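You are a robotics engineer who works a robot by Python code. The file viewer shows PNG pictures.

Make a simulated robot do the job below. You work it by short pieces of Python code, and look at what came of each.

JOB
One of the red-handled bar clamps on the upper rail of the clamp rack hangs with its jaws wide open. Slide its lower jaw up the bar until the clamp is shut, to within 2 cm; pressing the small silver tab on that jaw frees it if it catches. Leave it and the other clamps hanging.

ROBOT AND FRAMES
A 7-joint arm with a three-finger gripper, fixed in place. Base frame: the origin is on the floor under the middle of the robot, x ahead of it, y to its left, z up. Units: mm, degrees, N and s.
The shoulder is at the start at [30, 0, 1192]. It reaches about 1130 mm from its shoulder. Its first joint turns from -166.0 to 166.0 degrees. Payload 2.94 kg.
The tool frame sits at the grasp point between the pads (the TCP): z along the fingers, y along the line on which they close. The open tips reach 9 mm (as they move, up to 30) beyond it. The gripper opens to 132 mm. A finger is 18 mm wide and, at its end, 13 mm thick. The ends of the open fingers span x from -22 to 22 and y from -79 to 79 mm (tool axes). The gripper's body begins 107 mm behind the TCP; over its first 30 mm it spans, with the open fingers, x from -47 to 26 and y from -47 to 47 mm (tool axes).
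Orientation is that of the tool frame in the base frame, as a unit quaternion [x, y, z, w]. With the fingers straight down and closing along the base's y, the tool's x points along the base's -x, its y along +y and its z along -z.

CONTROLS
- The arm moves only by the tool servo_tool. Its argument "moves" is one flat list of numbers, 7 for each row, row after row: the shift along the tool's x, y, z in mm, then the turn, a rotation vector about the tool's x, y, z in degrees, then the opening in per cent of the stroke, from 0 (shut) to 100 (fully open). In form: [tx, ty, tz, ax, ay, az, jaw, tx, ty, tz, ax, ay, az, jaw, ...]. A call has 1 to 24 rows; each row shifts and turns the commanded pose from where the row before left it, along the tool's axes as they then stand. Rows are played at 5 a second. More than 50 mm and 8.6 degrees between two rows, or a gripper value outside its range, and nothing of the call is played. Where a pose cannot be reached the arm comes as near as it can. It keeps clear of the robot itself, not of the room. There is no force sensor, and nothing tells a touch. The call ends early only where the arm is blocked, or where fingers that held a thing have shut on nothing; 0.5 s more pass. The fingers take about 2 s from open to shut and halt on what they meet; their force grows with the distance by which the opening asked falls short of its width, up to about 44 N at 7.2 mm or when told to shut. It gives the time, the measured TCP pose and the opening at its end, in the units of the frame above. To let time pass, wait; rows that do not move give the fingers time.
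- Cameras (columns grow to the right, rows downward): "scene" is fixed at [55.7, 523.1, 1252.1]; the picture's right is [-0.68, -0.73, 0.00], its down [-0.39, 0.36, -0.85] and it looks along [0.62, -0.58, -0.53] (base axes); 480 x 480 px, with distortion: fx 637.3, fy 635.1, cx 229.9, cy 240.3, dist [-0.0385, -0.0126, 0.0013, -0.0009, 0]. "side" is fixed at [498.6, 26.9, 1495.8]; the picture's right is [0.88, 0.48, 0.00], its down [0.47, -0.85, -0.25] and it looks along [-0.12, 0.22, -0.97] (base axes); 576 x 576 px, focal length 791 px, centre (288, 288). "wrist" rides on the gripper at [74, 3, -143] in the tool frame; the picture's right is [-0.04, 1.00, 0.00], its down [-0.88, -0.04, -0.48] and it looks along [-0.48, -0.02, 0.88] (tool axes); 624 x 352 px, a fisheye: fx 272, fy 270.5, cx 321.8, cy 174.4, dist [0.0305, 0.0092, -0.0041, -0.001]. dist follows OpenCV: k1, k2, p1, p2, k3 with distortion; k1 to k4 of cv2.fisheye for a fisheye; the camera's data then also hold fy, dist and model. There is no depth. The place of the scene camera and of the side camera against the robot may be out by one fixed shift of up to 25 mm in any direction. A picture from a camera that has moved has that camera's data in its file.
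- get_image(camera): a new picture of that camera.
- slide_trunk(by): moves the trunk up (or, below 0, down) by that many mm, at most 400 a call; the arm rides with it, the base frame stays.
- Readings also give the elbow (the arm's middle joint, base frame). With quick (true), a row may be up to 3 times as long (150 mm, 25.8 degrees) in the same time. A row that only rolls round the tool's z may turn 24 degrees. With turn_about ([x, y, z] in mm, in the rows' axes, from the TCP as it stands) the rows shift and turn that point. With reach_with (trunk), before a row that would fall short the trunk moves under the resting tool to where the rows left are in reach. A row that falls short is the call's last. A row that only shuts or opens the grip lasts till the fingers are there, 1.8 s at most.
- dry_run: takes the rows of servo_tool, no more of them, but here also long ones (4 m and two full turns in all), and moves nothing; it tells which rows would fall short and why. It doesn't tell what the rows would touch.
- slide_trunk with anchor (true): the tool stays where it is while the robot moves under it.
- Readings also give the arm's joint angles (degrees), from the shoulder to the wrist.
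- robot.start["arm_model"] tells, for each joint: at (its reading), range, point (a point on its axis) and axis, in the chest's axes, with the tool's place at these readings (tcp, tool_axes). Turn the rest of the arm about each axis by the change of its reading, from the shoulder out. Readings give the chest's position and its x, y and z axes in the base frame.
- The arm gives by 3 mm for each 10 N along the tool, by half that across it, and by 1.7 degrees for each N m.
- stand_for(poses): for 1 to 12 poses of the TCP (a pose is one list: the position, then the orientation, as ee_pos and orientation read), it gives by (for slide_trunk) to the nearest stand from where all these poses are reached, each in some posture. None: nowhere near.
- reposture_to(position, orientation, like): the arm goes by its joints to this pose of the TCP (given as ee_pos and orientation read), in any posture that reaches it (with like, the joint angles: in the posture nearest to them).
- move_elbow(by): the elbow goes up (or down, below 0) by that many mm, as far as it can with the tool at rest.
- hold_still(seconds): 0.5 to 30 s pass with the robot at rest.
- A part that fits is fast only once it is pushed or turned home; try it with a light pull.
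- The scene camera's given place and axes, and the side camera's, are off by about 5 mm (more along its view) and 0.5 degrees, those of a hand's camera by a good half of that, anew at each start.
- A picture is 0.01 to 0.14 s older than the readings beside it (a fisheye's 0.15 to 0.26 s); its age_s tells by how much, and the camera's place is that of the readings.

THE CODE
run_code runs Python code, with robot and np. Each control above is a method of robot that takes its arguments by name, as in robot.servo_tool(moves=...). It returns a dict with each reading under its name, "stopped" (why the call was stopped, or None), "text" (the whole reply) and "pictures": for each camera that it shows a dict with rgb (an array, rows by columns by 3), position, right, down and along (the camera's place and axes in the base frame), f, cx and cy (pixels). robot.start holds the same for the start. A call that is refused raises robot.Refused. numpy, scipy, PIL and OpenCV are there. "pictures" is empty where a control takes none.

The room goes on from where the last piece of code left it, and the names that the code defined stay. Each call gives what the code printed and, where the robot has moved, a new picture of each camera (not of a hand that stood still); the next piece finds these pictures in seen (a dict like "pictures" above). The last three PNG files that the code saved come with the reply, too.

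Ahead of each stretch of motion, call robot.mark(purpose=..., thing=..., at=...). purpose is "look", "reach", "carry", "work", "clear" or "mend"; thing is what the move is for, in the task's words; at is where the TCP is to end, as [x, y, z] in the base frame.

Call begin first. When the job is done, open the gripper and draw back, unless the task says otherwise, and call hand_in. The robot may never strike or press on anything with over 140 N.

Request:
begin()

```text
The code runs in /workdir/runs/start0.
t: 0.0
ee_pos: [500.2, 187.2, 947.6]
orientation: [0.0, 1.0, 0.0, -0.001]
gripper_width: 132.1
joint angles: [-21.7, 18.3, 22.3, 107.6, 0.0, 31.7, 21.7]
elbow: [258.4, 90.2, 1547.0]
trunk travel left (down, up): [-256.0, 284.0]
chest position: [5.3, 2.3, 1190.4]
chest axes: [[1.0, -0.0002, -0.0042], [0.0002, 1.0, -0.0024], [0.0042, 0.0024, 1.0]]
at 0 s; pictures: scene, wrist, side
```

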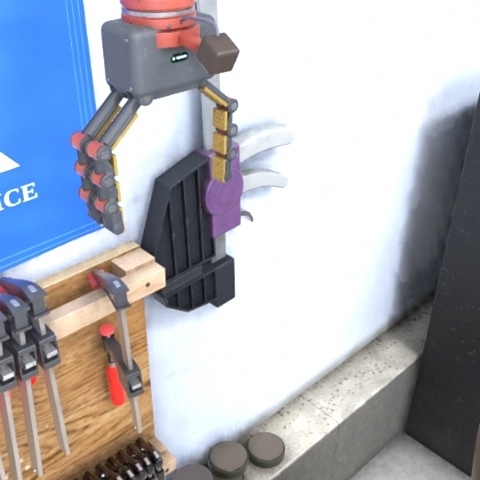

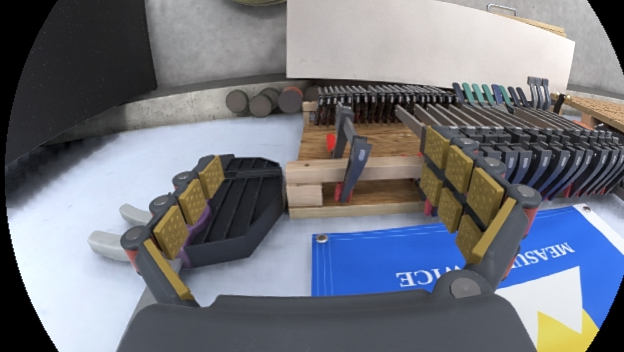

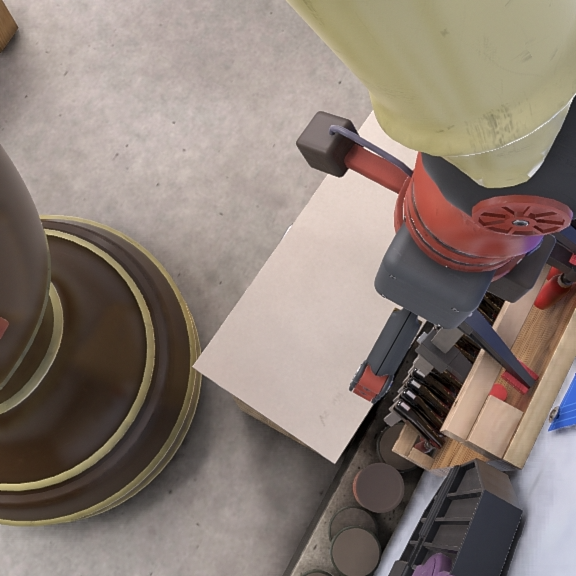

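```python
import cv2
from PIL import Image
s=robot.start
print(s.keys())
print(s['arm_model'])
for k,p in s['pictures'].items():
    print(k,{a:(b if a!='rgb' else b.shape) for a,b in p.items()})
def crop(p,box,sc,name):
    im=Image.fromarray(p['rgb']).crop(box)
    im=im.resize((int(im.width*sc),int(im.height*sc)),Image.LANCZOS); im.save(name)
P0=s['pictures']
crop(P0['scene'],(0,230,200,480),5,'a.png')
crop(P0['wrist'],(270,70,450,230),6,'b.png')
crop(P0['side'],(376,250,576,500),5,'c.png')
```

```text
dict_keys(['stopped', 'text', 't', 'ee_pos', 'orientation', 'gripper_width', 'joint angles', 'elbow', 'trunk travel left (down, up)', 'chest position', 'chest axes', 'pictures', 'arm_model'])
{'at': [-21.67, 18.29, 22.25, 107.56, 0.01, 31.7, 21.68], 'range': [[-164.0, 164.0], [-84.0, 118.0], [-26.0, 95.0], [2.0, 147.0], [-164.0, 164.0], [-115.0, 115.0], [-172.0, 172.0]], 'point': [[25.7, -2.5, -176.8], [25.0, -2.9, 1.2], [89.3, 22.5, 213.8], [253.1, 87.5, 357.6], [351.1, 126.5, 267.9], [490.0, 181.9, 30.3], [490.5, 182.1, -39.7]], 'axis': [[0.0042, 0.0024, -1.0], [-0.3693, 0.9293, 0.0007], [-0.3693, 0.9293, 0.0007], [-0.3693, 0.9293, 0.0007], [0.4947, 0.1972, -0.8464], [-0.3692, 0.9294, 0.0008], [0.0075, 0.0038, -1.0]], 'slides': [False, False, False, False, False, False, False], 'tcp': [492.0, 182.9, -237.7], 'tool_axes': [[-1.0, 0.0002, -0.0075], [0.0002, 1.0, 0.0038], [0.0075, 0.0038, -1.0]]}
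scene {'position': array([  55.7,  523.1, 1252.1]), 'right': array([-0.6822, -0.7312,  0.    ]), 'down': array([-0.3858,  0.36  , -0.8495]), 'along': array([ 0.6211, -0.5795, -0.5277]), 'f': 637.3, 'cx': 229.9, 'cy': 240.3, 'fy': 635.1, 'dist': array([-0.0385, -0.0126,  0.0013, -0.0009,  0.    ]), 'model': 'radial', 'age_s': 0.033, 'rgb': (480, 480, 3)}
wrist {'position': array([ 425.9,  191.7, 1089.9]), 'right': array([ 4.40e-02,  9.99e-01, -3.00e-04]), 'down': array([ 0.879 , -0.0385,  0.4753]), 'along': array([ 0.4748, -0.0211, -0.8799]), 'f': 272.0, 'cx': 321.8, 'cy': 174.4, 'fy': 270.5, 'dist': array([ 0.0305,  0.0092, -0.0041, -0.001 ]), 'model': 'fisheye', 'age_s': 0.227, 'rgb': (352, 624, 3)}
side {'position': array([ 498.6,   26.9, 1495.8]), 'right': array([0.8753, 0.4836, 0.    ]), 'down': array([ 0.4683, -0.8476, -0.2495]), 'along': array([-0.1206,  0.2184, -0.9684]), 'f': 791.3, 'cx': 288.0, 'cy': 288.0, 'age_s': 0.026, 'rgb': (576, 576, 3)}
at 0 s; pictures: a.png, b.png, c.png
```

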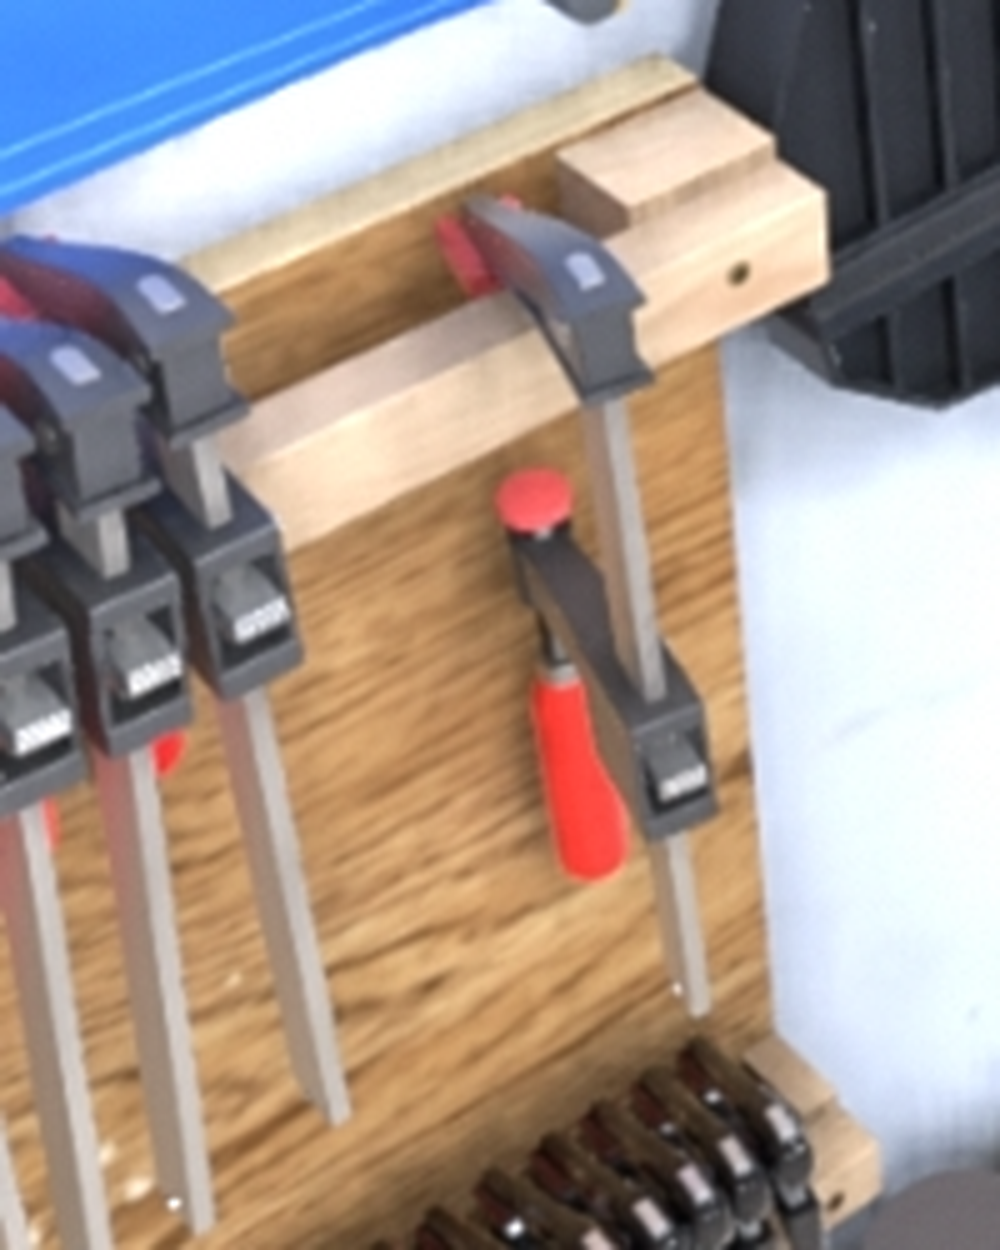

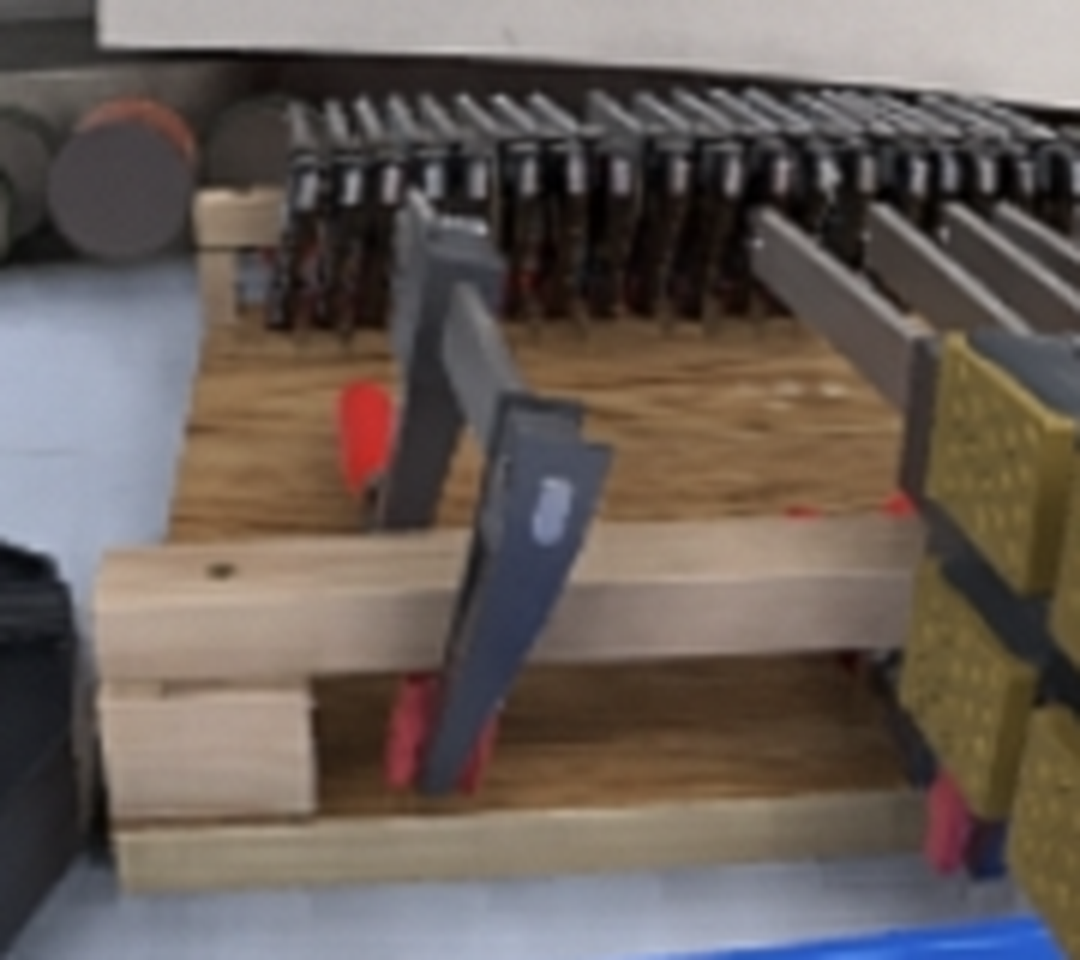

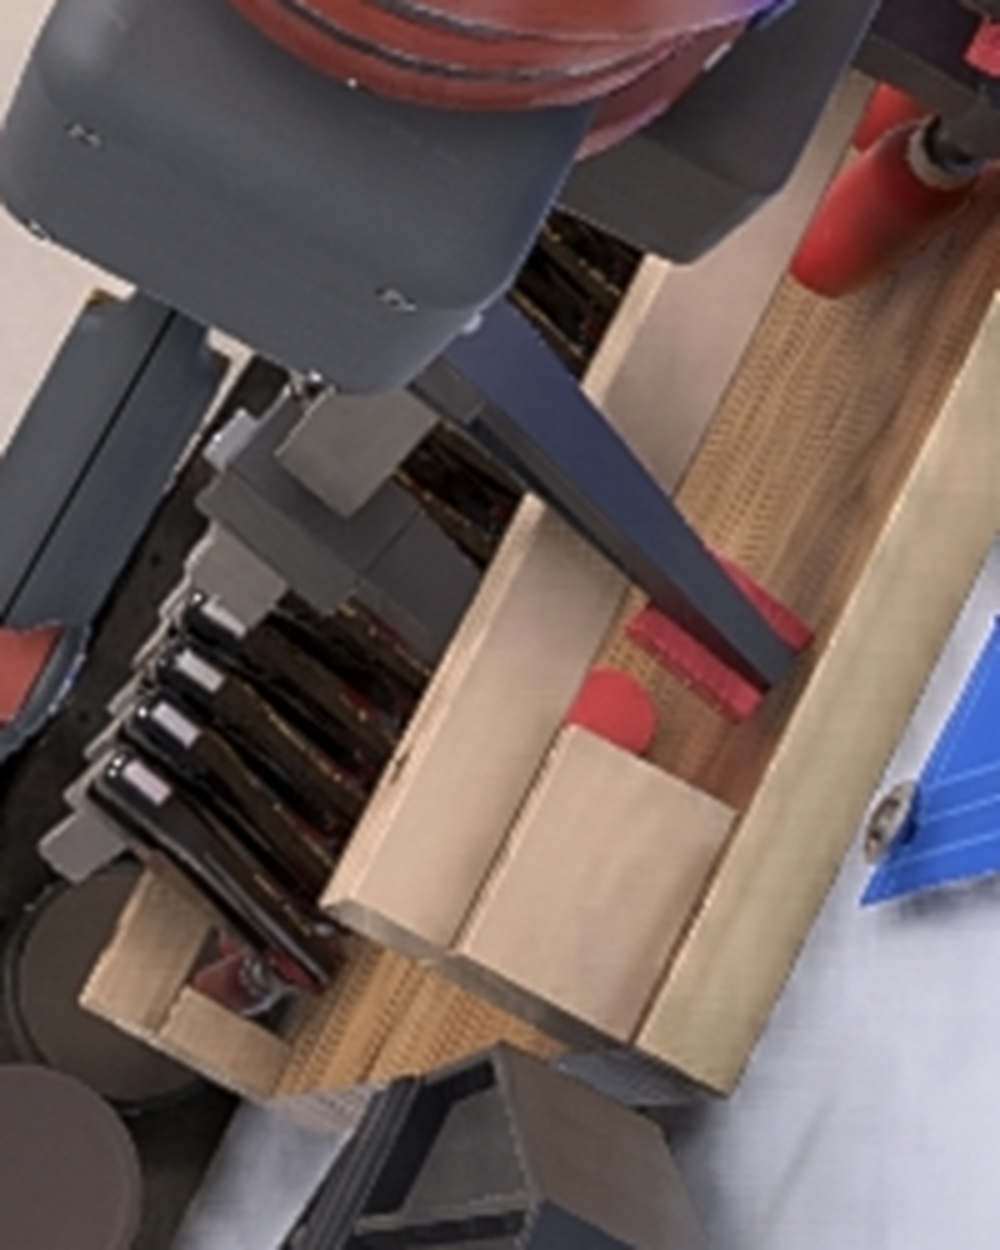

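```python
from scipy.spatial.transform import Rotation as Rot
from scipy.optimize import least_squares
def Kof(p): return np.array([[p['f'],0,p['cx']],[0,p.get('fy',p['f']),p['cy']],[0,0,1.]])
def Rof(p): return np.array([p['right'],p['down'],p['along']]).T
def ray(p,uv):
    pt=np.array([[uv]],float)
    m=p.get('model')
    if m=='fisheye': n=cv2.fisheye.undistortPoints(pt,Kof(p),np.array(p['dist']))[0,0]
    elif m=='radial': n=cv2.undistortPoints(pt,Kof(p),np.array(p['dist']))[0,0]
    else: n=cv2.undistortPoints(pt,Kof(p),None)[0,0]
    d=Rof(p)@np.array([n[0],n[1],1.]); return np.array(p['position'],float),d/np.linalg.norm(d)
def proj(p,X):
    X=np.atleast_2d(np.array(X,float)); c=(X-p['position'])@Rof(p)
    m=p.get('model')
    if m=='fisheye':
        r=np.hypot(c[:,0],c[:,1]); th=np.arctan2(r,c[:,2]); k=p['dist']
        td=th*(1+k[0]*th**2+k[1]*th**4+k[2]*th**6+k[3]*th**8)
        return np.c_[p['cx']+p['f']*td*c[:,0]/r,p['cy']+p['fy']*td*c[:,1]/r]
    return cv2.projectPoints(c,np.zeros(3),np.zeros(3),Kof(p),np.array(p['dist']) if m else None)[0][:,0]
def tri(obs):
    A=np.zeros((3,3));b=np.zeros(3);R=[]
    for p,uv in obs:
        o,d=ray(p,uv);M=np.eye(3)-np.outer(d,d);A+=M;b+=M@o;R.append((o,M))
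    X=np.linalg.solve(A,b)
    return X.round(1),[round(float(np.linalg.norm(M@(X-o))),1) for o,M in R]
def un(box,sc,xy): return (box[0]+xy[0]/sc-0.5,box[1]+xy[1]/sc-0.5)
A=lambda x,y:(P0['scene'],un((0,230),5,(x,y)))
B=lambda x,y:(P0['wrist'],un((270,70),6,(x,y)))
C=lambda x,y:(P0['side'],un((376,250),5,(x,y)))
pts={
'screw':[A(738,272),B(221,571),C(398,768)],
'rail front top end':[A(824,192),B(98,615),C(335,900)],
'block back left':[A(557,155),B(316,811),C(738,812)],
'block front left':[A(632,208),B(309,692),C(572,725)],
'block front right':[A(772,140),B(103,700),C(460,952)],
'block back right':[A(700,88),B(110,820),C(632,1042)],
'board top back':[A(665,55),B(125,892),C(733,1095)],
'label':[A(585,270),B(552,512)],
'tab':[A(683,780),B(462,222),C(228,438)],
'tip top':[A(468,203),B(437,792),C(782,675)],
'lower pad':[A(535,495),C(612,712)],
'bar end':[A(700,1012),B(415,195)],
'lower rail':[A(878,1145),B(195,205),C(85,1000)],
'label2':[A(160,293)],
'bar2 end':[A(340,1120),B(765,210)],
}
for k,o in pts.items():
    if len(o)>1:
        print(k,tri(o))
        if len(o)==3: print('    AB',tri(o[:2]),'AC',tri([o[0],o[2]]))
```

```text
screw (array([584.7, 165.2, 791.5]), [5.2, 11.0, 6.6])
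    AB (array([569.7, 171. , 806.5]), [5.5, 5.5]) AC (array([590.5, 164.1, 794. ]), [0.8, 0.8])
rail front top end (array([585.3, 138.6, 802.8]), [4.8, 8.9, 5.1])
    AB (array([569.9, 146.7, 818.9]), [3.3, 3.3]) AC (array([589.8, 136.6, 805.3]), [0.3, 0.3])
block back left (array([636.9, 182.5, 806.9]), [6.2, 12.0, 7.1])
    AB (array([617.9, 187.5, 822.4]), [6.4, 6.4]) AC (array([641.9, 181.4, 811.7]), [1.6, 1.6])
block front left (array([605.2, 182.3, 807.8]), [5.2, 11.1, 7.1])
    AB (array([588.8, 187. , 822.2]), [5.3, 5.3]) AC (array([610.6, 181. , 811.3]), [1.8, 1.8])
block front right (array([605.6, 139. , 807.4]), [5.7, 11.2, 6.6])
    AB (array([586. , 147.8, 826. ]), [4.8, 4.8]) AC (array([610.8, 137.4, 811.3]), [1.2, 1.2])
block back right (array([637.3, 138.1, 807.2]), [6.2, 12.0, 7.1])
    AB (array([615.5, 146.5, 825.8]), [6.0, 6.0]) AC (array([642.2, 137.4, 812.4]), [1.7, 1.7])
board top back (array([655.5, 138.1, 808.8]), [6.4, 11.6, 7.3])
    AB (array([630.5, 147.4, 829.1]), [5.0, 5.0]) AC (array([659.7, 136.7, 814.4]), [2.6, 2.6])
label (array([540.5, 229.5, 850. ]), [6.0, 6.0])
tab (array([535.9, 225.6, 699.3]), [3.5, 11.0, 7.9])
    AB (array([526.7, 226.9, 708.9]), [6.0, 6.0]) AC (array([542.5, 225.8, 698.6]), [1.7, 1.7])
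tip top (array([634.4, 208.9, 805.6]), [6.7, 12.3, 6.6])
    AB (array([617.5, 212.5, 819.4]), [7.3, 7.3]) AC (array([639.8, 207.7, 810.3]), [0.5, 0.5])
lower pad (array([630.6, 206.8, 723.4]), [2.1, 2.1])
bar end (array([542. , 220.6, 611.6]), [5.4, 5.4])
lower rail (array([585.7, 138.9, 450.3]), [4.0, 9.5, 5.8])
    AB (array([576.5, 142.8, 464.6]), [5.5, 5.5]) AC (array([591.5, 139. , 448.4]), [0.2, 0.2])
bar2 end (array([541. , 318.8, 649.4]), [7.6, 7.6])
at 0 s; pictures: none, as the robot has not moved
```

```python
def shifted(p,t,rv=(0,0,0)):
    q=dict(p);q['position']=p['position']+t
    R=Rot.from_rotvec(np.radians(rv)).as_matrix()
    for k in('right','down','along'):q[k]=R@p[k]
    return q
# extra points: discs on the ledge, banner grommet
crop(P0['scene'],(60,0,300,260),4,'a.png')
crop(P0['wrist'],(60,60,360,300),4,'b.png')
crop(P0['side'],(276,90,576,576),2.5,'c.png')
def res(x):
    r=[]
    for k,o in pts.items():
        if len(o)<2: continue
        oo=[(p if p is P0['wrist'] else shifted(p,x),uv) for p,uv in o]
        Am=np.zeros((3,3));b=np.zeros(3);R=[]
        for p,uv in oo:
            o_,d=ray(p,uv);M=np.eye(3)-np.outer(d,d);Am+=M;b+=M@o_;R.append((o_,M))
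        X=np.linalg.solve(Am,b)
        for o_,M in R:r+=list(M@(X-o_))
    return np.r_[r,x/15]
sol=least_squares(res,np.zeros(3));print(sol.x,np.std(sol.fun),np.sqrt(np.diag(np.linalg.inv(sol.jac.T@sol.jac))))
```

```text
[-11.63322132   1.02994233 -15.38378391] 0.8853912659551041 [1.19292757 0.41893814 2.12093556]
at 0 s; pictures: a.png, b.png, c.png
```

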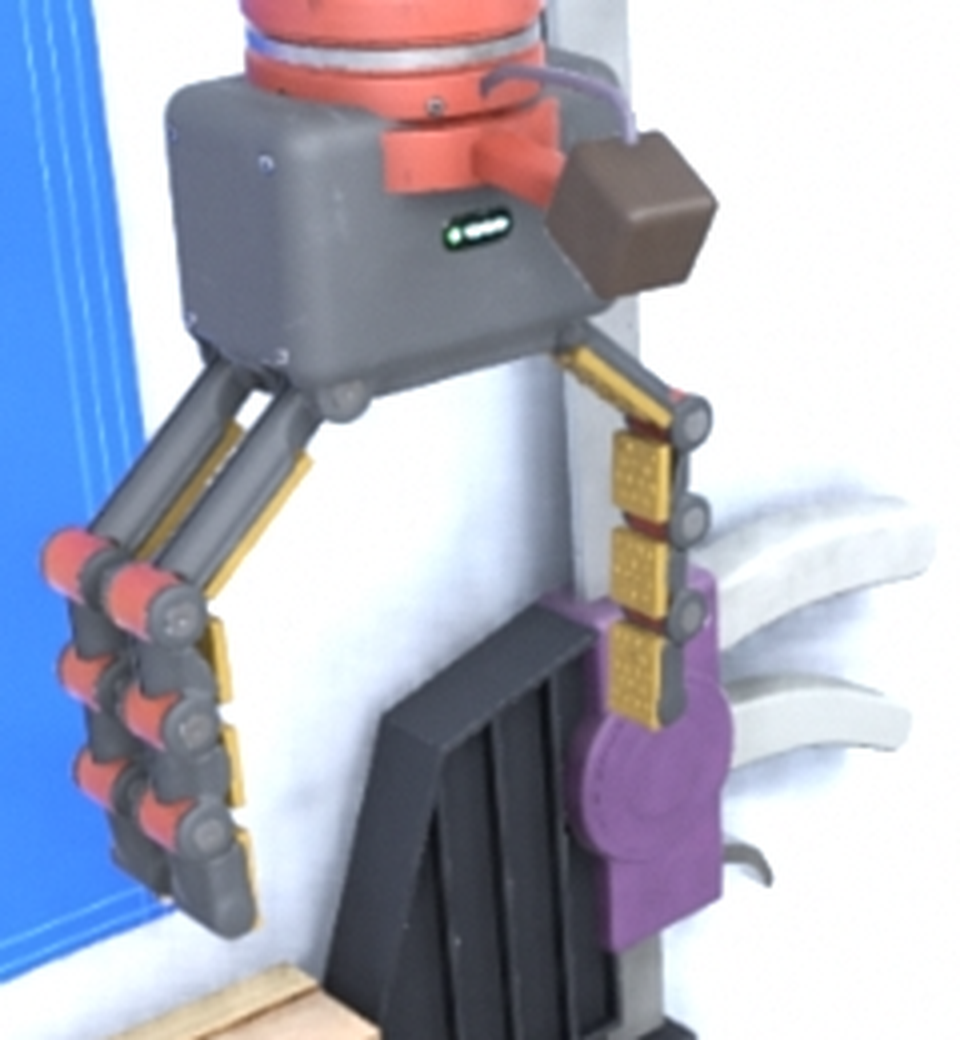

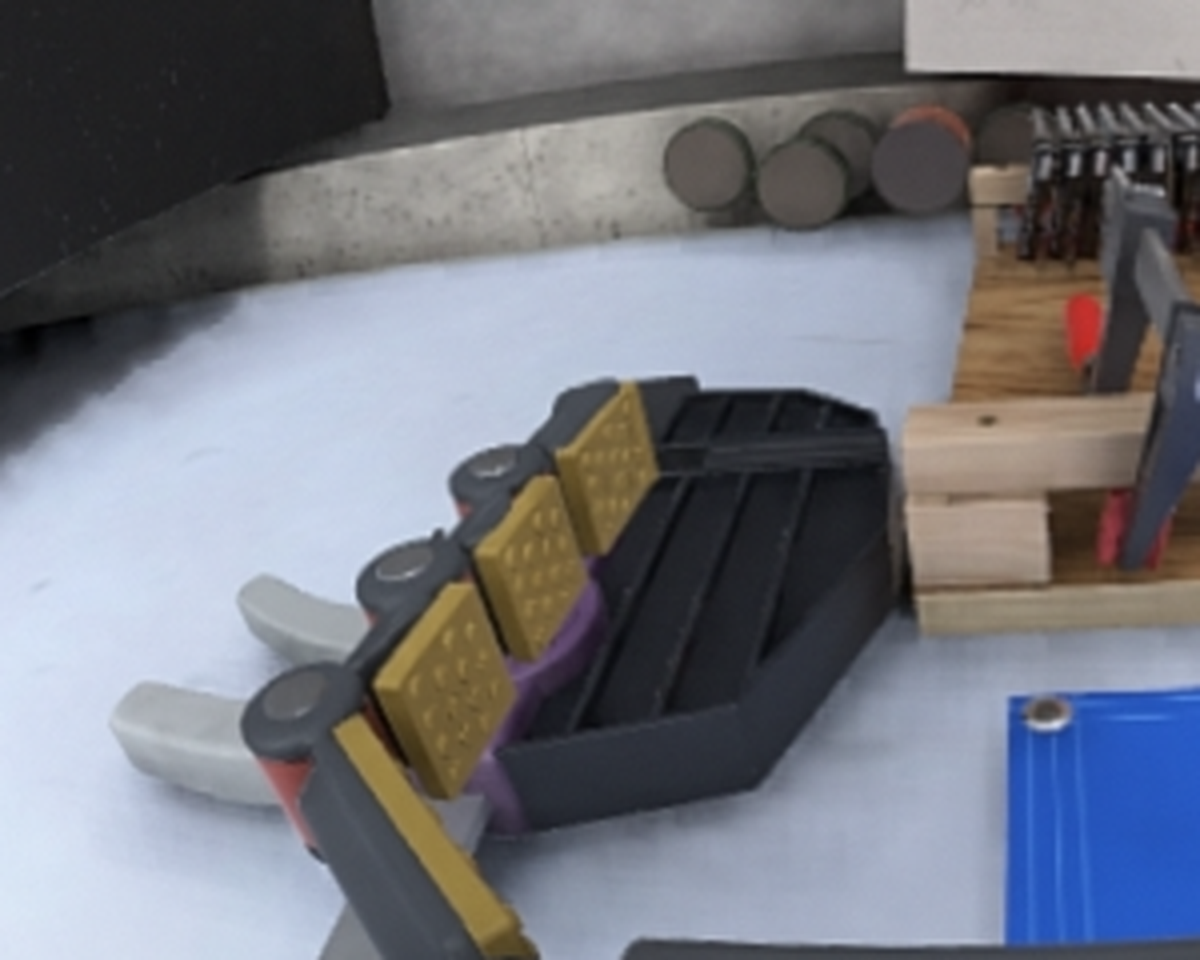

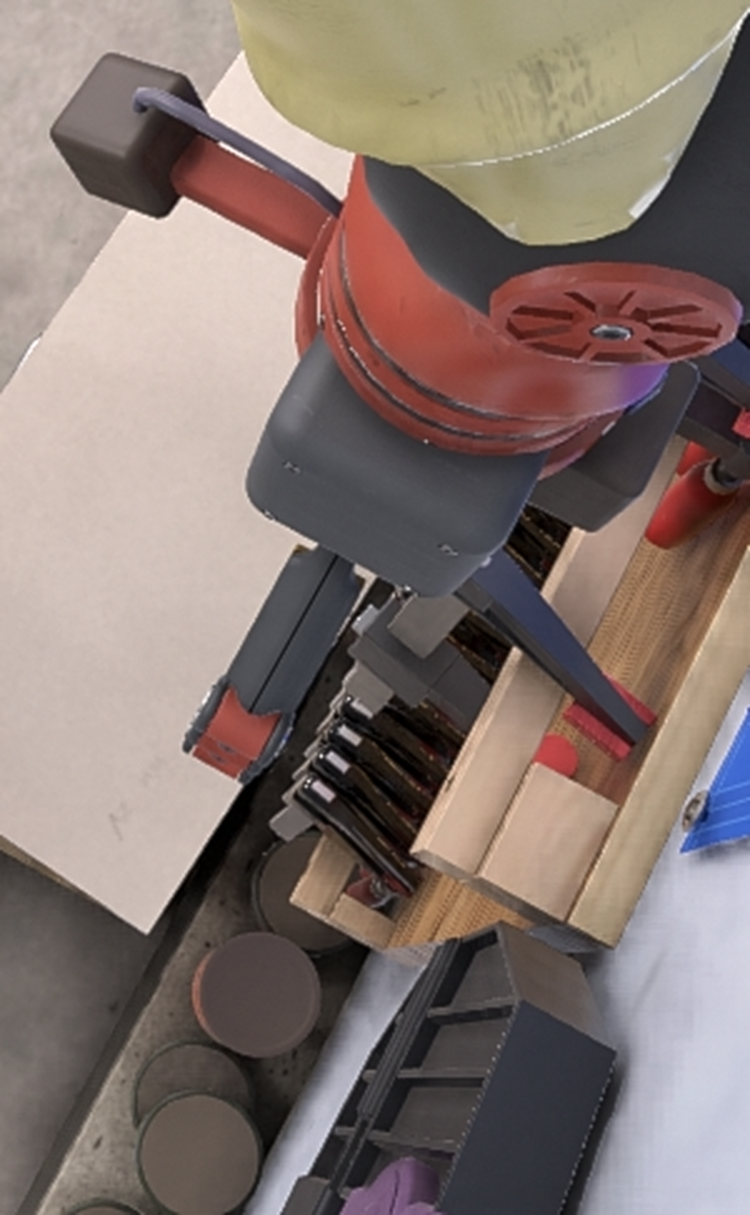

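```python
A2=lambda x,y:(P0['scene'],un((60,0),4,(x,y)))
B2=lambda x,y:(P0['wrist'],un((60,60),4,(x,y)))
C2=lambda x,y:(P0['side'],un((276,90),2.5,(x,y)))
S=lambda x,y:(P0['scene'],(x,y))
pts.update({
'j1':[A2(692,422),B2(297,695)],
'j2':[A2(691,520),B2(402,562)],
'j3':[A2(688,616),B2(492,464)],
'padtip front':[A2(658,728),B2(628,384)],
'padtip back':[A2(610,712),B2(658,472)],
'can1':[S(266,446),B2(707,165)],
'can2':[S(228,457),B2(801,184),C2(195,1155)],
'can3':[B2(920,166),C2(262,995)],
'table corner':[B2(906,70),C2(148,933)],
'grommet':[B2(1047,713),C2(694,810)],
'banner corner':[B2(1009,697),C2(682,853)],
'black top':[A2(385,716),B2(755,787),C2(615,1050)],
'black top2':[A2(440,750),B2(737,706),C2(520,1000)],
})
names={id(P0[k]):k for k in P0}
def cams(x):
    return {'scene':shifted(P0['scene'],x[:3]+x[3:6],x[6:9]),'side':shifted(P0['side'],x[:3]+x[9:12],x[12:15]),'wrist':shifted(P0['wrist'],x[15:18],x[18:21])}
def tri_(obs):
    Am=np.zeros((3,3));b=np.zeros(3);R=[]
    for p,uv in obs:
        o,d=ray(p,uv);M=np.eye(3)-np.outer(d,d);Am+=M;b+=M@o
    return np.linalg.solve(Am,b)
keys=[k for k in pts if len(pts[k])>1]
def res(x):
    c=cams(x);r=[]
    for i,k in enumerate(keys):
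        X=x[21+3*i:24+3*i]
        for p,uv in pts[k]: r+=list((proj(c[names[id(p)]],X)[0]-uv)/0.8)
        if k=='padtip front': r+=list((X-[491.2,187.2-66,938.6])/1.5)
        if k=='padtip back': r+=list((X-[509.2,187.2-66,938.6])/1.5)
    return np.r_[r,x[:3]/13,x[3:6]/4,x[6:9]/.4,x[9:12]/4,x[12:15]/.4,x[15:18]/2,x[18:21]/.25]
x0=np.r_[sol.x,np.zeros(18),np.concatenate([tri_(pts[k]) for k in keys])]
ba=least_squares(res,x0,loss='soft_l1');print(ba.x[:21].reshape(-1,3).round(2),np.std(ba.fun))
CC=cams(ba.x)
for i,k in enumerate(keys):
    X=ba.x[21+3*i:24+3*i];print(k,X.round(1),[ (proj(CC[names[id(p)]],X)[0]-uv).round(1).tolist() for p,uv in pts[k]])
crop(P0['scene'],(80,310,160,440),10,'a.png')
crop(P0['wrist'],(315,95,385,210),10,'b.png')
crop(P0['side'],(400,300,550,420),8,'c.png')
```

```text
[[ -9.77   4.11 -14.79]
 [  0.08   0.05   0.66]
 [ -0.45   0.19   0.22]
 [ -0.84   0.32  -1.72]
 [ -0.28   0.03   0.12]
 [  0.12  -0.31   1.93]
 [  0.19  -0.12  -0.13]] 0.5468521636642527
screw [579.6 165.4 780.6] [[0.8, 0.1], [0.0, -0.0], [0.4, -0.1]]
rail front top end [580.  138.7 792.2] [[0.2, -0.0], [-1.2, -2.0], [2.5, -0.2]]
block back left [631.  183.2 797.9] [[-0.1, 0.0], [-0.0, 0.1], [-0.1, -0.0]]
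block front left [599.9 182.9 797.8] [[-0.5, -0.2], [-0.3, -0.3], [-0.0, 0.0]]
block front right [600.  139.3 798. ] [[0.2, 0.1], [-0.3, -0.1], [0.3, -0.2]]
block back right [631.2 139.1 799. ] [[0.0, -0.0], [0.9, 0.4], [-0.4, 0.2]]
board top back [649.2 139.2 801. ] [[-1.3, -0.1], [-0.1, -0.0], [-0.4, 0.1]]
label [546.6 229.  829.3] [[0.0, 0.0], [0.0, 0.0]]
tab [531.3 226.3 684.7] [[-0.2, 0.0], [0.5, 0.8], [-0.9, 0.2]]
tip top [628.6 209.3 796.1] [[1.1, 0.3], [-0.5, 0.1], [0.7, -0.5]]
lower pad [619.8 208.3 709.4] [[-0.9, -0.1], [-0.5, 0.2]]
bar end [545.6 219.  585.7] [[-0.1, -0.0], [-0.1, -0.1]]
lower rail [580.3 138.4 435.5] [[0.2, -0.1], [0.3, -0.4], [0.3, 0.1]]
bar2 end [543.2 321.4 627.8] [[0.3, 0.1], [0.3, 0.4]]
j1 [ 487.3  112.8 1022.1] [[-0.1, 0.0], [-0.0, -0.0]]
j2 [488.6 111.2 995.5] [[0.3, -0.1], [0.1, 0.0]]
j3 [490.  110.6 968.4] [[0.3, -0.1], [0.1, 0.1]]
padtip front [491.6 120.7 938.7] [[-0.6, -0.1], [-0.2, -0.3]]
padtip back [508.8 121.8 937.7] [[-0.2, -0.2], [-0.2, -0.0]]
can1 [591.8 -80.6 279.8] [[-0.3, 0.0], [-0.5, -0.3]]
can2 [609.   -0.7 299.2] [[0.4, -0.1], [0.2, -0.4], [0.4, 0.0]]
can3 [598.4  94.1 325.6] [[0.3, 0.4], [-0.2, 0.0]]
table corner [525.3  92.1 343.5] [[0.2, 0.3], [-0.2, -0.0]]
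grommet [640.9 181.5 852. ] [[-0.0, -0.0], [0.0, -0.0]]
banner corner [646.4 170.2 838.3] [[0.5, 0.2], [-0.2, 0.2]]
black top [642.2  99.8 880.5] [[-0.3, -0.1], [0.5, 0.3], [-0.5, 0.2]]
black top2 [612.6  99.9 878.9] [[0.5, 0.4], [-0.3, 0.2], [0.3, -0.2]]
at 0 s; pictures: a.png, b.png, c.png
```

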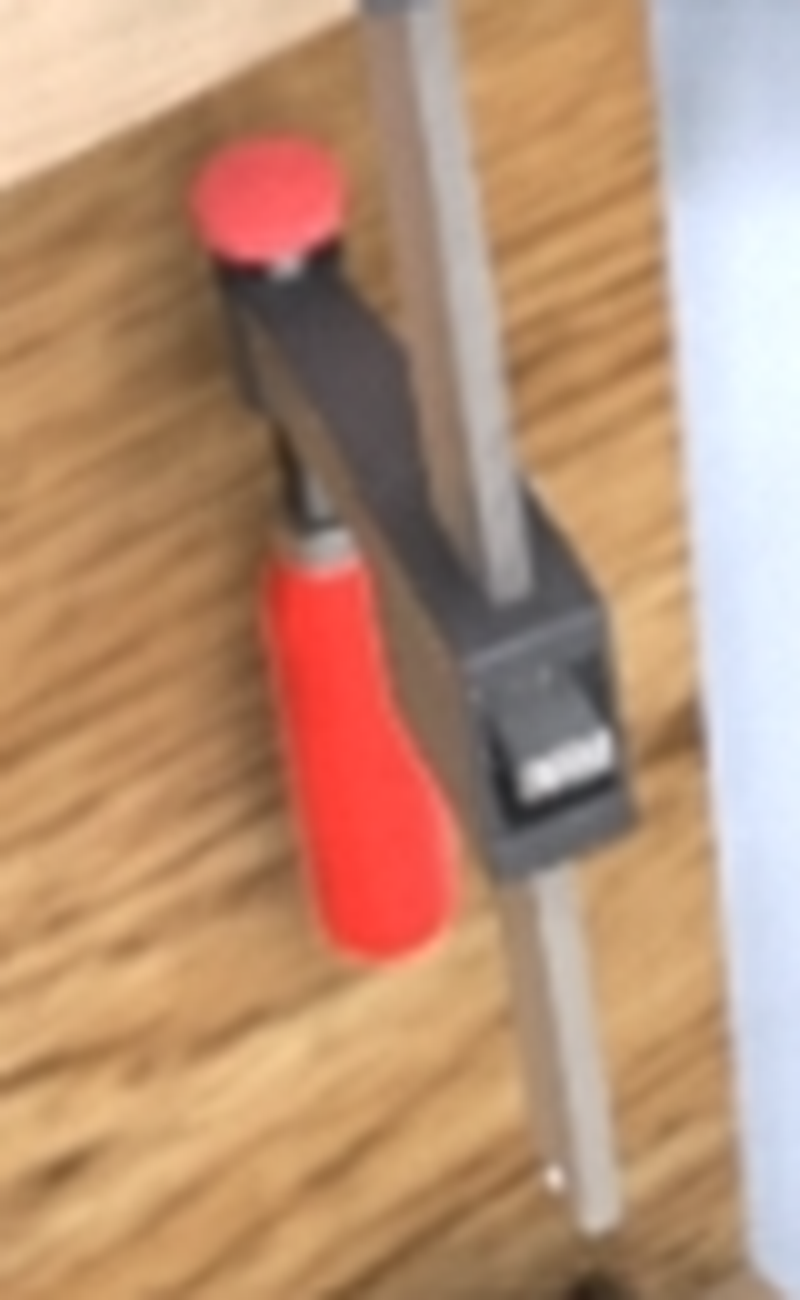

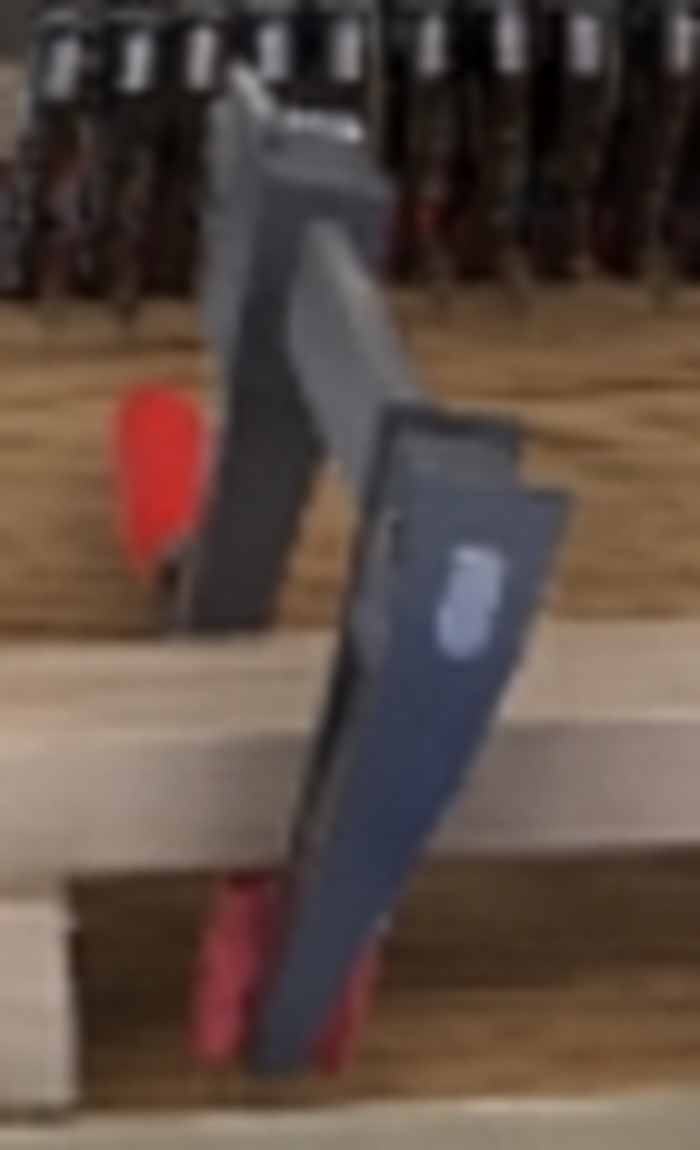

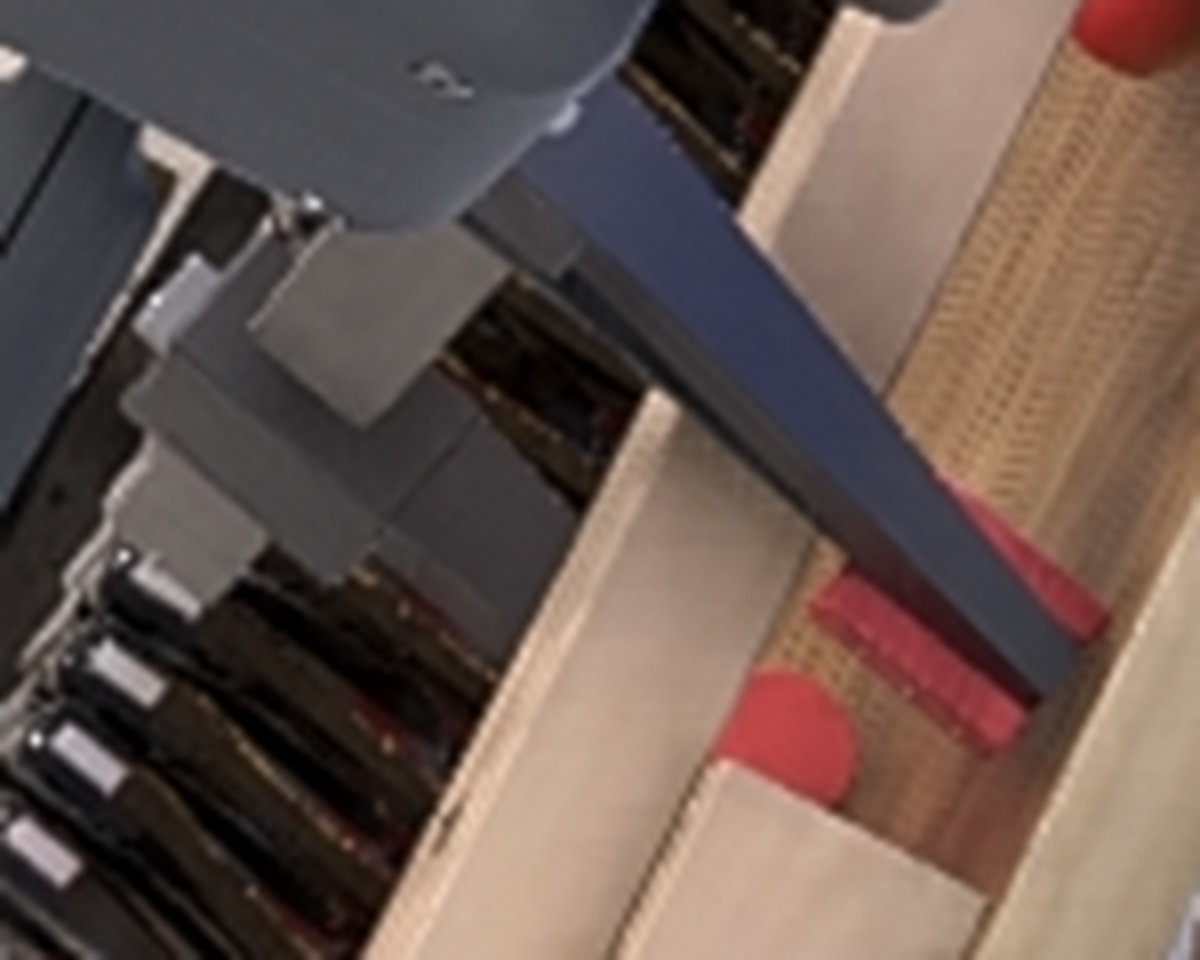

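```python
a=lambda x,y:(CC['scene'],un((80,310),10,(x,y)))
b=lambda x,y:(CC['wrist'],un((315,95),10,(x,y)))
c=lambda x,y:(CC['side'],un((400,300),8,(x,y)))
a1=lambda x,y:(CC['scene'],un((0,230),5,(x,y)))
def onplane(o_,n,X0):
    o,d=ray(*o_);n=np.array(n,float);return (o+d*((np.array(X0)-o)@n)/(d@n)).round(1)
q={
'top front -y':[a(605,603),b(262,165),c(172,348)],
'top front +y':[a(466,660),b(392,188)],
'bot front -y':[a(638,822),c(120,405)],
'top back -y':[a(525,478),b(228,385),c(383,520)],
'bar at jaw front':[a(512,598),b(320,222),c(255,318)],
'tab -y':[a(612,765),b(278,115),c(135,325)],
'tab +y':[a(525,800),b(360,125),c(193,255)],
'bar end':[a(600,1228),b(240,65),c(112,525)],
'upper pad back +y':[a1(437,220),b(345,1070),c(1110,615)],
'upper pad back -y':[a1(515,197),b(195,1058),c(995,742)],
'head front top -y':[a1(645,297),b(412,472)],
'head front top +y':[a1(570,322),b(575,495)],
'head front bot -y':[a1(653,375),b(385,405)],
'head front bot +y':[a1(585,400),b(525,422)],
'handle end':[a(385,930),b(160,410)],
}
for k,o in q.items():print(k,tri(o))
print('rail front', [onplane(a1(*xy),[1,0,0],[580,0,0]) for xy in [(824,192),(828,280),(290,548),(235,462),(535,325),(575,405)]])
print('jaw bot +y',onplane(a(500,885),[1,0,0],[538,0,0]))
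print('neighbor', [onplane(a1(*xy),[1,0,0],[537,0,0]) for xy in [(232,317),(247,408),(272,515),(302,660),(228,695),(170,440)]])
```

```text
top front -y (array([533.2, 216.5, 702.5]), [0.7, 1.5, 0.8])
top front +y (array([536.4, 234.9, 702.8]), [0.4, 0.4])
bot front -y (array([533.2, 215.8, 665.8]), [0.3, 0.3])
top back -y (array([566.1, 209.7, 698.1]), [3.2, 1.9, 1.9])
bar at jaw front (array([541.1, 224.8, 703.4]), [0.4, 0.9, 0.6])
tab -y (array([529.4, 220.9, 682.2]), [0.4, 1.5, 1.5])
tab +y (array([531.4, 232.8, 682.6]), [0.6, 0.8, 1.2])
bar end (array([544.6, 218.9, 585.1]), [0.7, 0.6, 0.6])
upper pad back +y (array([630.3, 218.6, 794.5]), [0.3, 0.5, 0.4])
upper pad back -y (array([625.5, 199.3, 795.7]), [0.3, 0.6, 0.4])
head front top -y (array([532.4, 223. , 826.7]), [0.1, 0.1])
head front top +y (array([535.5, 240.5, 826.8]), [0.1, 0.1])
head front bot -y (array([532.9, 222.6, 804.7]), [0.1, 0.1])
head front bot +y (array([535.7, 238.7, 804.5]), [0.2, 0.2])
handle end (array([619.6, 202.4, 571.1]), [0.9, 0.9])
rail front [array([580. , 139. , 792.2]), array([580. , 139.3, 765.4]), array([580. , 292.6, 764.9]), array([580. , 301.7, 794.6]), array([580. , 223.9, 793.3]), array([580. , 215.7, 765.4])]
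jaw bot +y [538. 233. 663.]
neighbor [array([537. , 315. , 864.3]), array([537. , 315.3, 841.7]), array([537. , 314.1, 813.3]), array([537. , 313.2, 772.9]), array([537. , 330.6, 773.8]), array([537. , 332.2, 842.6])]
at 0 s; pictures: none, as the robot has not moved
```

```python
M=np.array([[534,231.7,826.7],[534.3,230.6,804.6],[628.6,209.3,796.1],[627.9,209,795],[541.1,224.8,703.4],[534.8,225.7,702.6],[544.6,218.9,585.1],[619.8,208.3,709.4],[619.6,202.4,571.1],[530.4,226.8,682.4],[546.6,229,829.3]])
m0=M.mean(0);n=np.linalg.svd(M-m0)[2][2];n*=np.sign(n[1]);print(n,((M-m0)@n).round(1))
u=np.array([-0.015,0.04,1]);u-=n*(u@n);u/=np.linalg.norm(u);d=np.cross(n,u);print(u,d)
print('arm top +y edge',[onplane(a(*xy),n,m0+n*w) for xy,w in [((466,660),9.5),((400,560),9.5),((340,455),8),((245,305),7)]])
print('arm top -y edge',[onplane(a(*xy),n,m0-n*w) for xy,w in [((405,355),8),((340,275),7)]])
print('pad',onplane(a(270,195),n,m0),'bar',[onplane(a(*xy),n,m0) for xy in [(435,10),(512,598),(555,880),(600,1228)]])
print('upper pad +y',[onplane(a1(*xy),n,m0+n*10) for xy in [(437,220),(440,245),(470,295)]])
def pose(r): return np.array(r['ee_pos'],float),Rot.from_quat(r['orientation'])
def rows_for(p,R,way):
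    out=[]
    for p2,R2,j in way:
        out+=list(R.inv().apply(p2-p))+list(np.degrees((R.inv()*R2).as_rotvec()))+[j];p,R=p2,R2
    return [float(v) for v in out]
def toolR(pitch):
    t=np.radians(pitch);z=d*np.cos(t)-u*np.sin(t);return Rot.from_matrix(np.c_[np.cross(n,z),n,z])
from scipy.spatial.transform import Slerp
face=np.array([534.8,225.4,684.3])
p0,R0=pose(s)
def approach(pitch,N=16):
    Rg=toolR(pitch);z=Rg.apply([0,0,1]);G=face+d*13-z*15;pre=G-z*65
    sl=Slerp([0,1],Rot.concatenate([R0,Rg]));c1=p0+[-35,10,-70];c2=pre-z*50+[0,0,25];way=[]
    for i in range(1,N+1):
        t=i/N;t=0.5*t+0.5*(3*t*t-2*t**3)
        way.append(((1-t)**3*p0+3*t*(1-t)**2*c1+3*t*t*(1-t)*c2+t**3*pre,sl(t),100-58*min(1,i/(N-4))))
    return G,pre,Rg,way
for pitch in(10,20,30,40):
    G,pre,Rg,way=approach(pitch)
    r=robot.dry_run(moves=rows_for(p0,R0,way+[(G,Rg,42),(G+u*75,Rg,42)]));print(pitch,G.round(1),r['text'])
    print(robot.stand_for(poses=[list(map(float,np.r_[X,Rg.as_quat()])) for X in(pre,G,G+u*75)])['text'])
```

```text
[ 0.21492442  0.97580997 -0.04002997] [ 0.2  0.1 -0.1 -0.5 -0.1 -0.5 -0.3  0.5  0.2  0.4  0.2]
[-0.01407999  0.04407951  0.9989288 ] [ 0.97652918 -0.21413058  0.02321316]
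arm top +y edge [array([535.3, 235.9, 704.4]), array([555.7, 231.4, 703.5]), array([579. , 224.6, 700.8]), array([614.4, 215.7, 697.4])]
arm top -y edge [array([595.1, 204.4, 694.9]), array([615.1, 201. , 693.7])]
pad [617.9 208.2 709.5] bar [array([538.1, 229.4, 796.9]), array([542.2, 224.6, 702.4]), array([542.1, 222.6, 653.7]), array([545.4, 219.1, 585. ])]
upper pad +y [array([628.5, 219.7, 796.3]), array([630. , 219. , 787.8]), array([610.3, 223.2, 785.3])]
10 [533.  225.9 686.9] every row is in reach
by: 0.0
20 [533.7 225.9 689.4] every row is in reach
by: 0.0
30 [534.7 225.7 691.8] every row is in reach
by: 0.0
40 [536.1 225.5 694. ] every row is in reach
by: 0.0
at 0 s; pictures: scene, wrist, side
```

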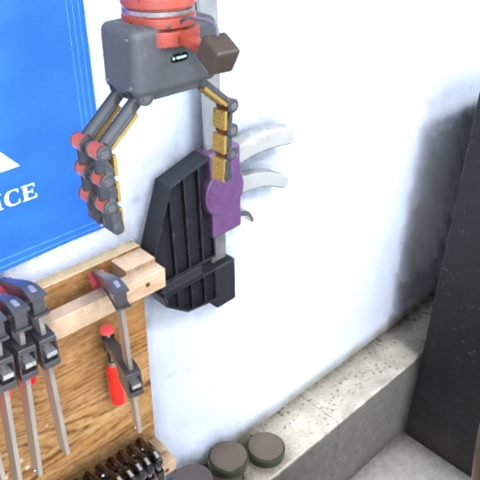

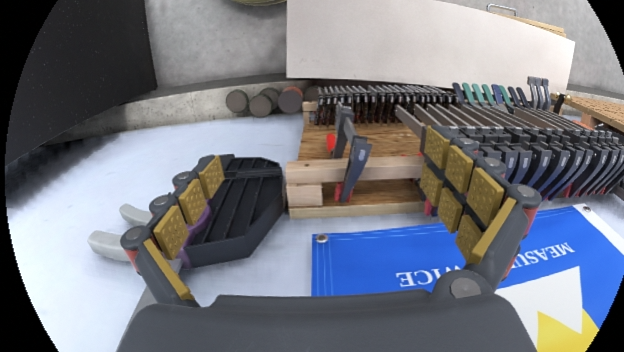

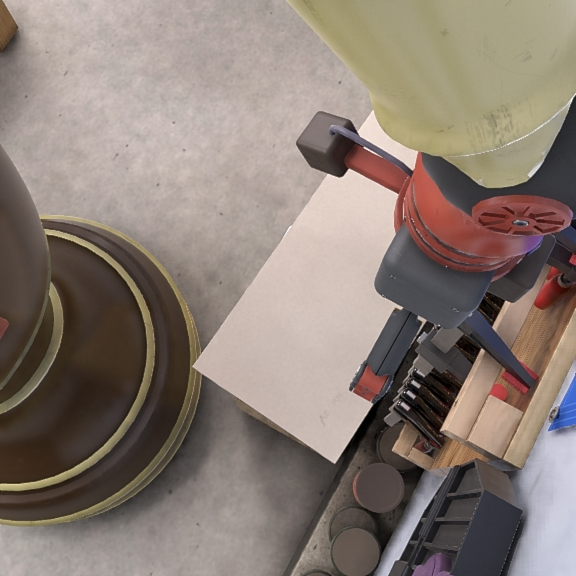

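```python
G,pre,Rg,way=approach(20,15)
mx=[]
for p,R,j in way:
    w=j*0.66+13
    T=np.array([p+R.apply([x,y,30]) for x in(-22,22) for y in(-w,w)])
    mx.append((T[:,0].max().round(),T[:,2].min().round()))
print(mx)
assert all(x<520 or z>885 for x,z in mx)
robot.mark(purpose='reach',thing='lower jaw of the open bar clamp',at=[float(v) for v in G])
r=robot.servo_tool(moves=rows_for(p0,R0,way));print(r['text'],pre)
```

```text
[(np.float64(520.0), np.float64(908.0)), (np.float64(517.0), np.float64(894.0)), (np.float64(513.0), np.float64(877.0)), (np.float64(509.0), np.float64(858.0)), (np.float64(505.0), np.float64(836.0)), (np.float64(501.0), np.float64(813.0)), (np.float64(498.0), np.float64(789.0)), (np.float64(496.0), np.float64(767.0)), (np.float64(495.0), np.float64(746.0)), (np.float64(496.0), np.float64(727.0)), (np.float64(498.0), np.float64(711.0)), (np.float64(502.0), np.float64(698.0)), (np.float64(507.0), np.float64(689.0)), (np.float64(512.0), np.float64(682.0)), (np.float64(517.0), np.float64(678.0))]
t: 3.9
ee_pos: [474.4, 238.9, 709.3]
orientation: [0.075, 0.809, -0.079, 0.577]
gripper_width: 55.3
joint angles: [-56.6, 34.3, 93.3, 47.7, -108.9, 69.8, 173.2]
elbow: [183.9, 232.0, 1206.3]
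joints allow a turn about the tool's z of: [0.0, -360.0]
trunk travel left (down, up): [-256.0, 284.0]
chest position: [5.0, 4.2, 1189.5]
chest axes: [[1.0, 0.0, -0.0029], [0.0, 1.0, -0.0039], [0.0029, 0.0039, 1.0]] [473.69864666 239.91974258 710.18901397]
at 4 s; pictures: scene, wrist, side
```

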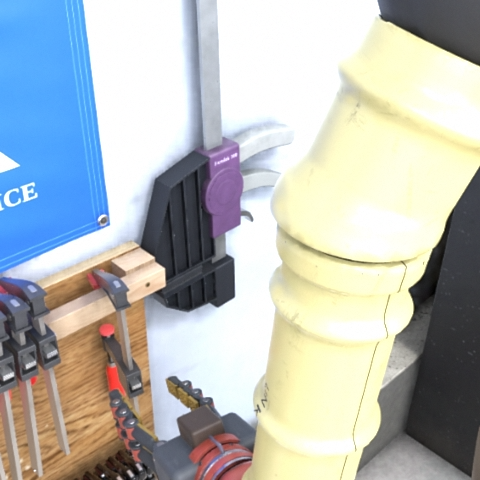

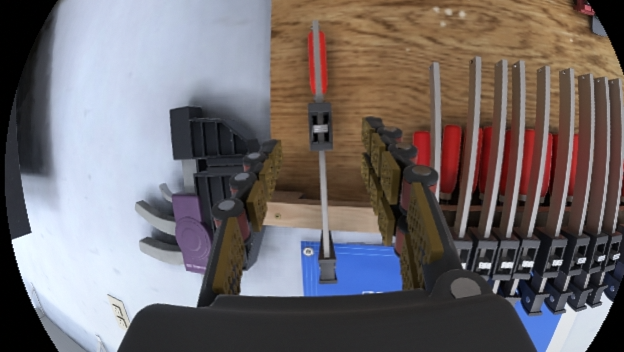

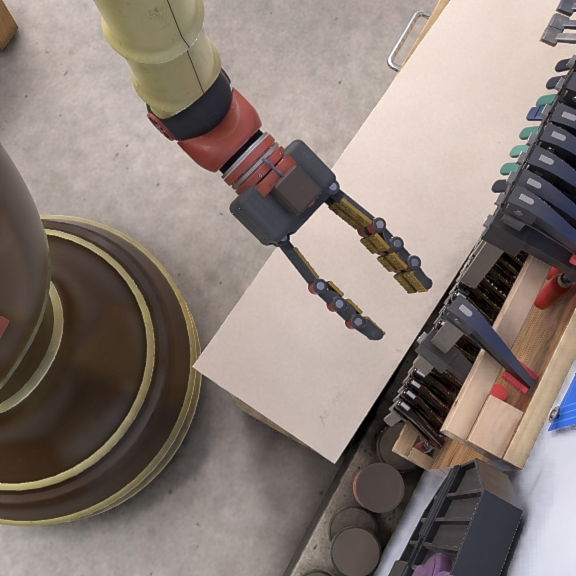

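```python
P1=dict(seen)
crop(P1['wrist'],(260,80,400,300),6,'a.png')
crop(P1['side'],(340,240,560,420),6,'b.png')
W=P1['wrist']
for k in['top front -y','top front +y','bot front -y','tab -y','tab +y','bar end','head front top -y','head front top +y']:
    X=tri(q[k])[0];print(k,((proj(W,X)[0]+.5-[260,80])*6).round())
print('screw',((proj(W,[579.6,165.4,780.6])[0]+.5-[260,80])*6).round())
p1,R1=pose(r)
print(robot.dry_run(moves=rows_for(pre,Rg,[(G,Rg,42),(G+u*35,Rg,42),(G+u*70,Rg,42)]))['text'])
print(np.degrees((R1.inv()*Rg).as_rotvec()))
```

```text
top front -y [303. 427.]
top front +y [440. 430.]
bot front -y [298. 159.]
tab -y [327. 278.]
tab +y [418. 281.]
bar end [ 342. -370.]
head front top -y [ 351. 1231.]
head front top +y [ 465. 1235.]
screw [103. 832.]
every row is in reach
[ 0.10123429 -0.07604968  0.1112907 ]
at 4 s; pictures: scene, wrist, side, a.png, b.png
```

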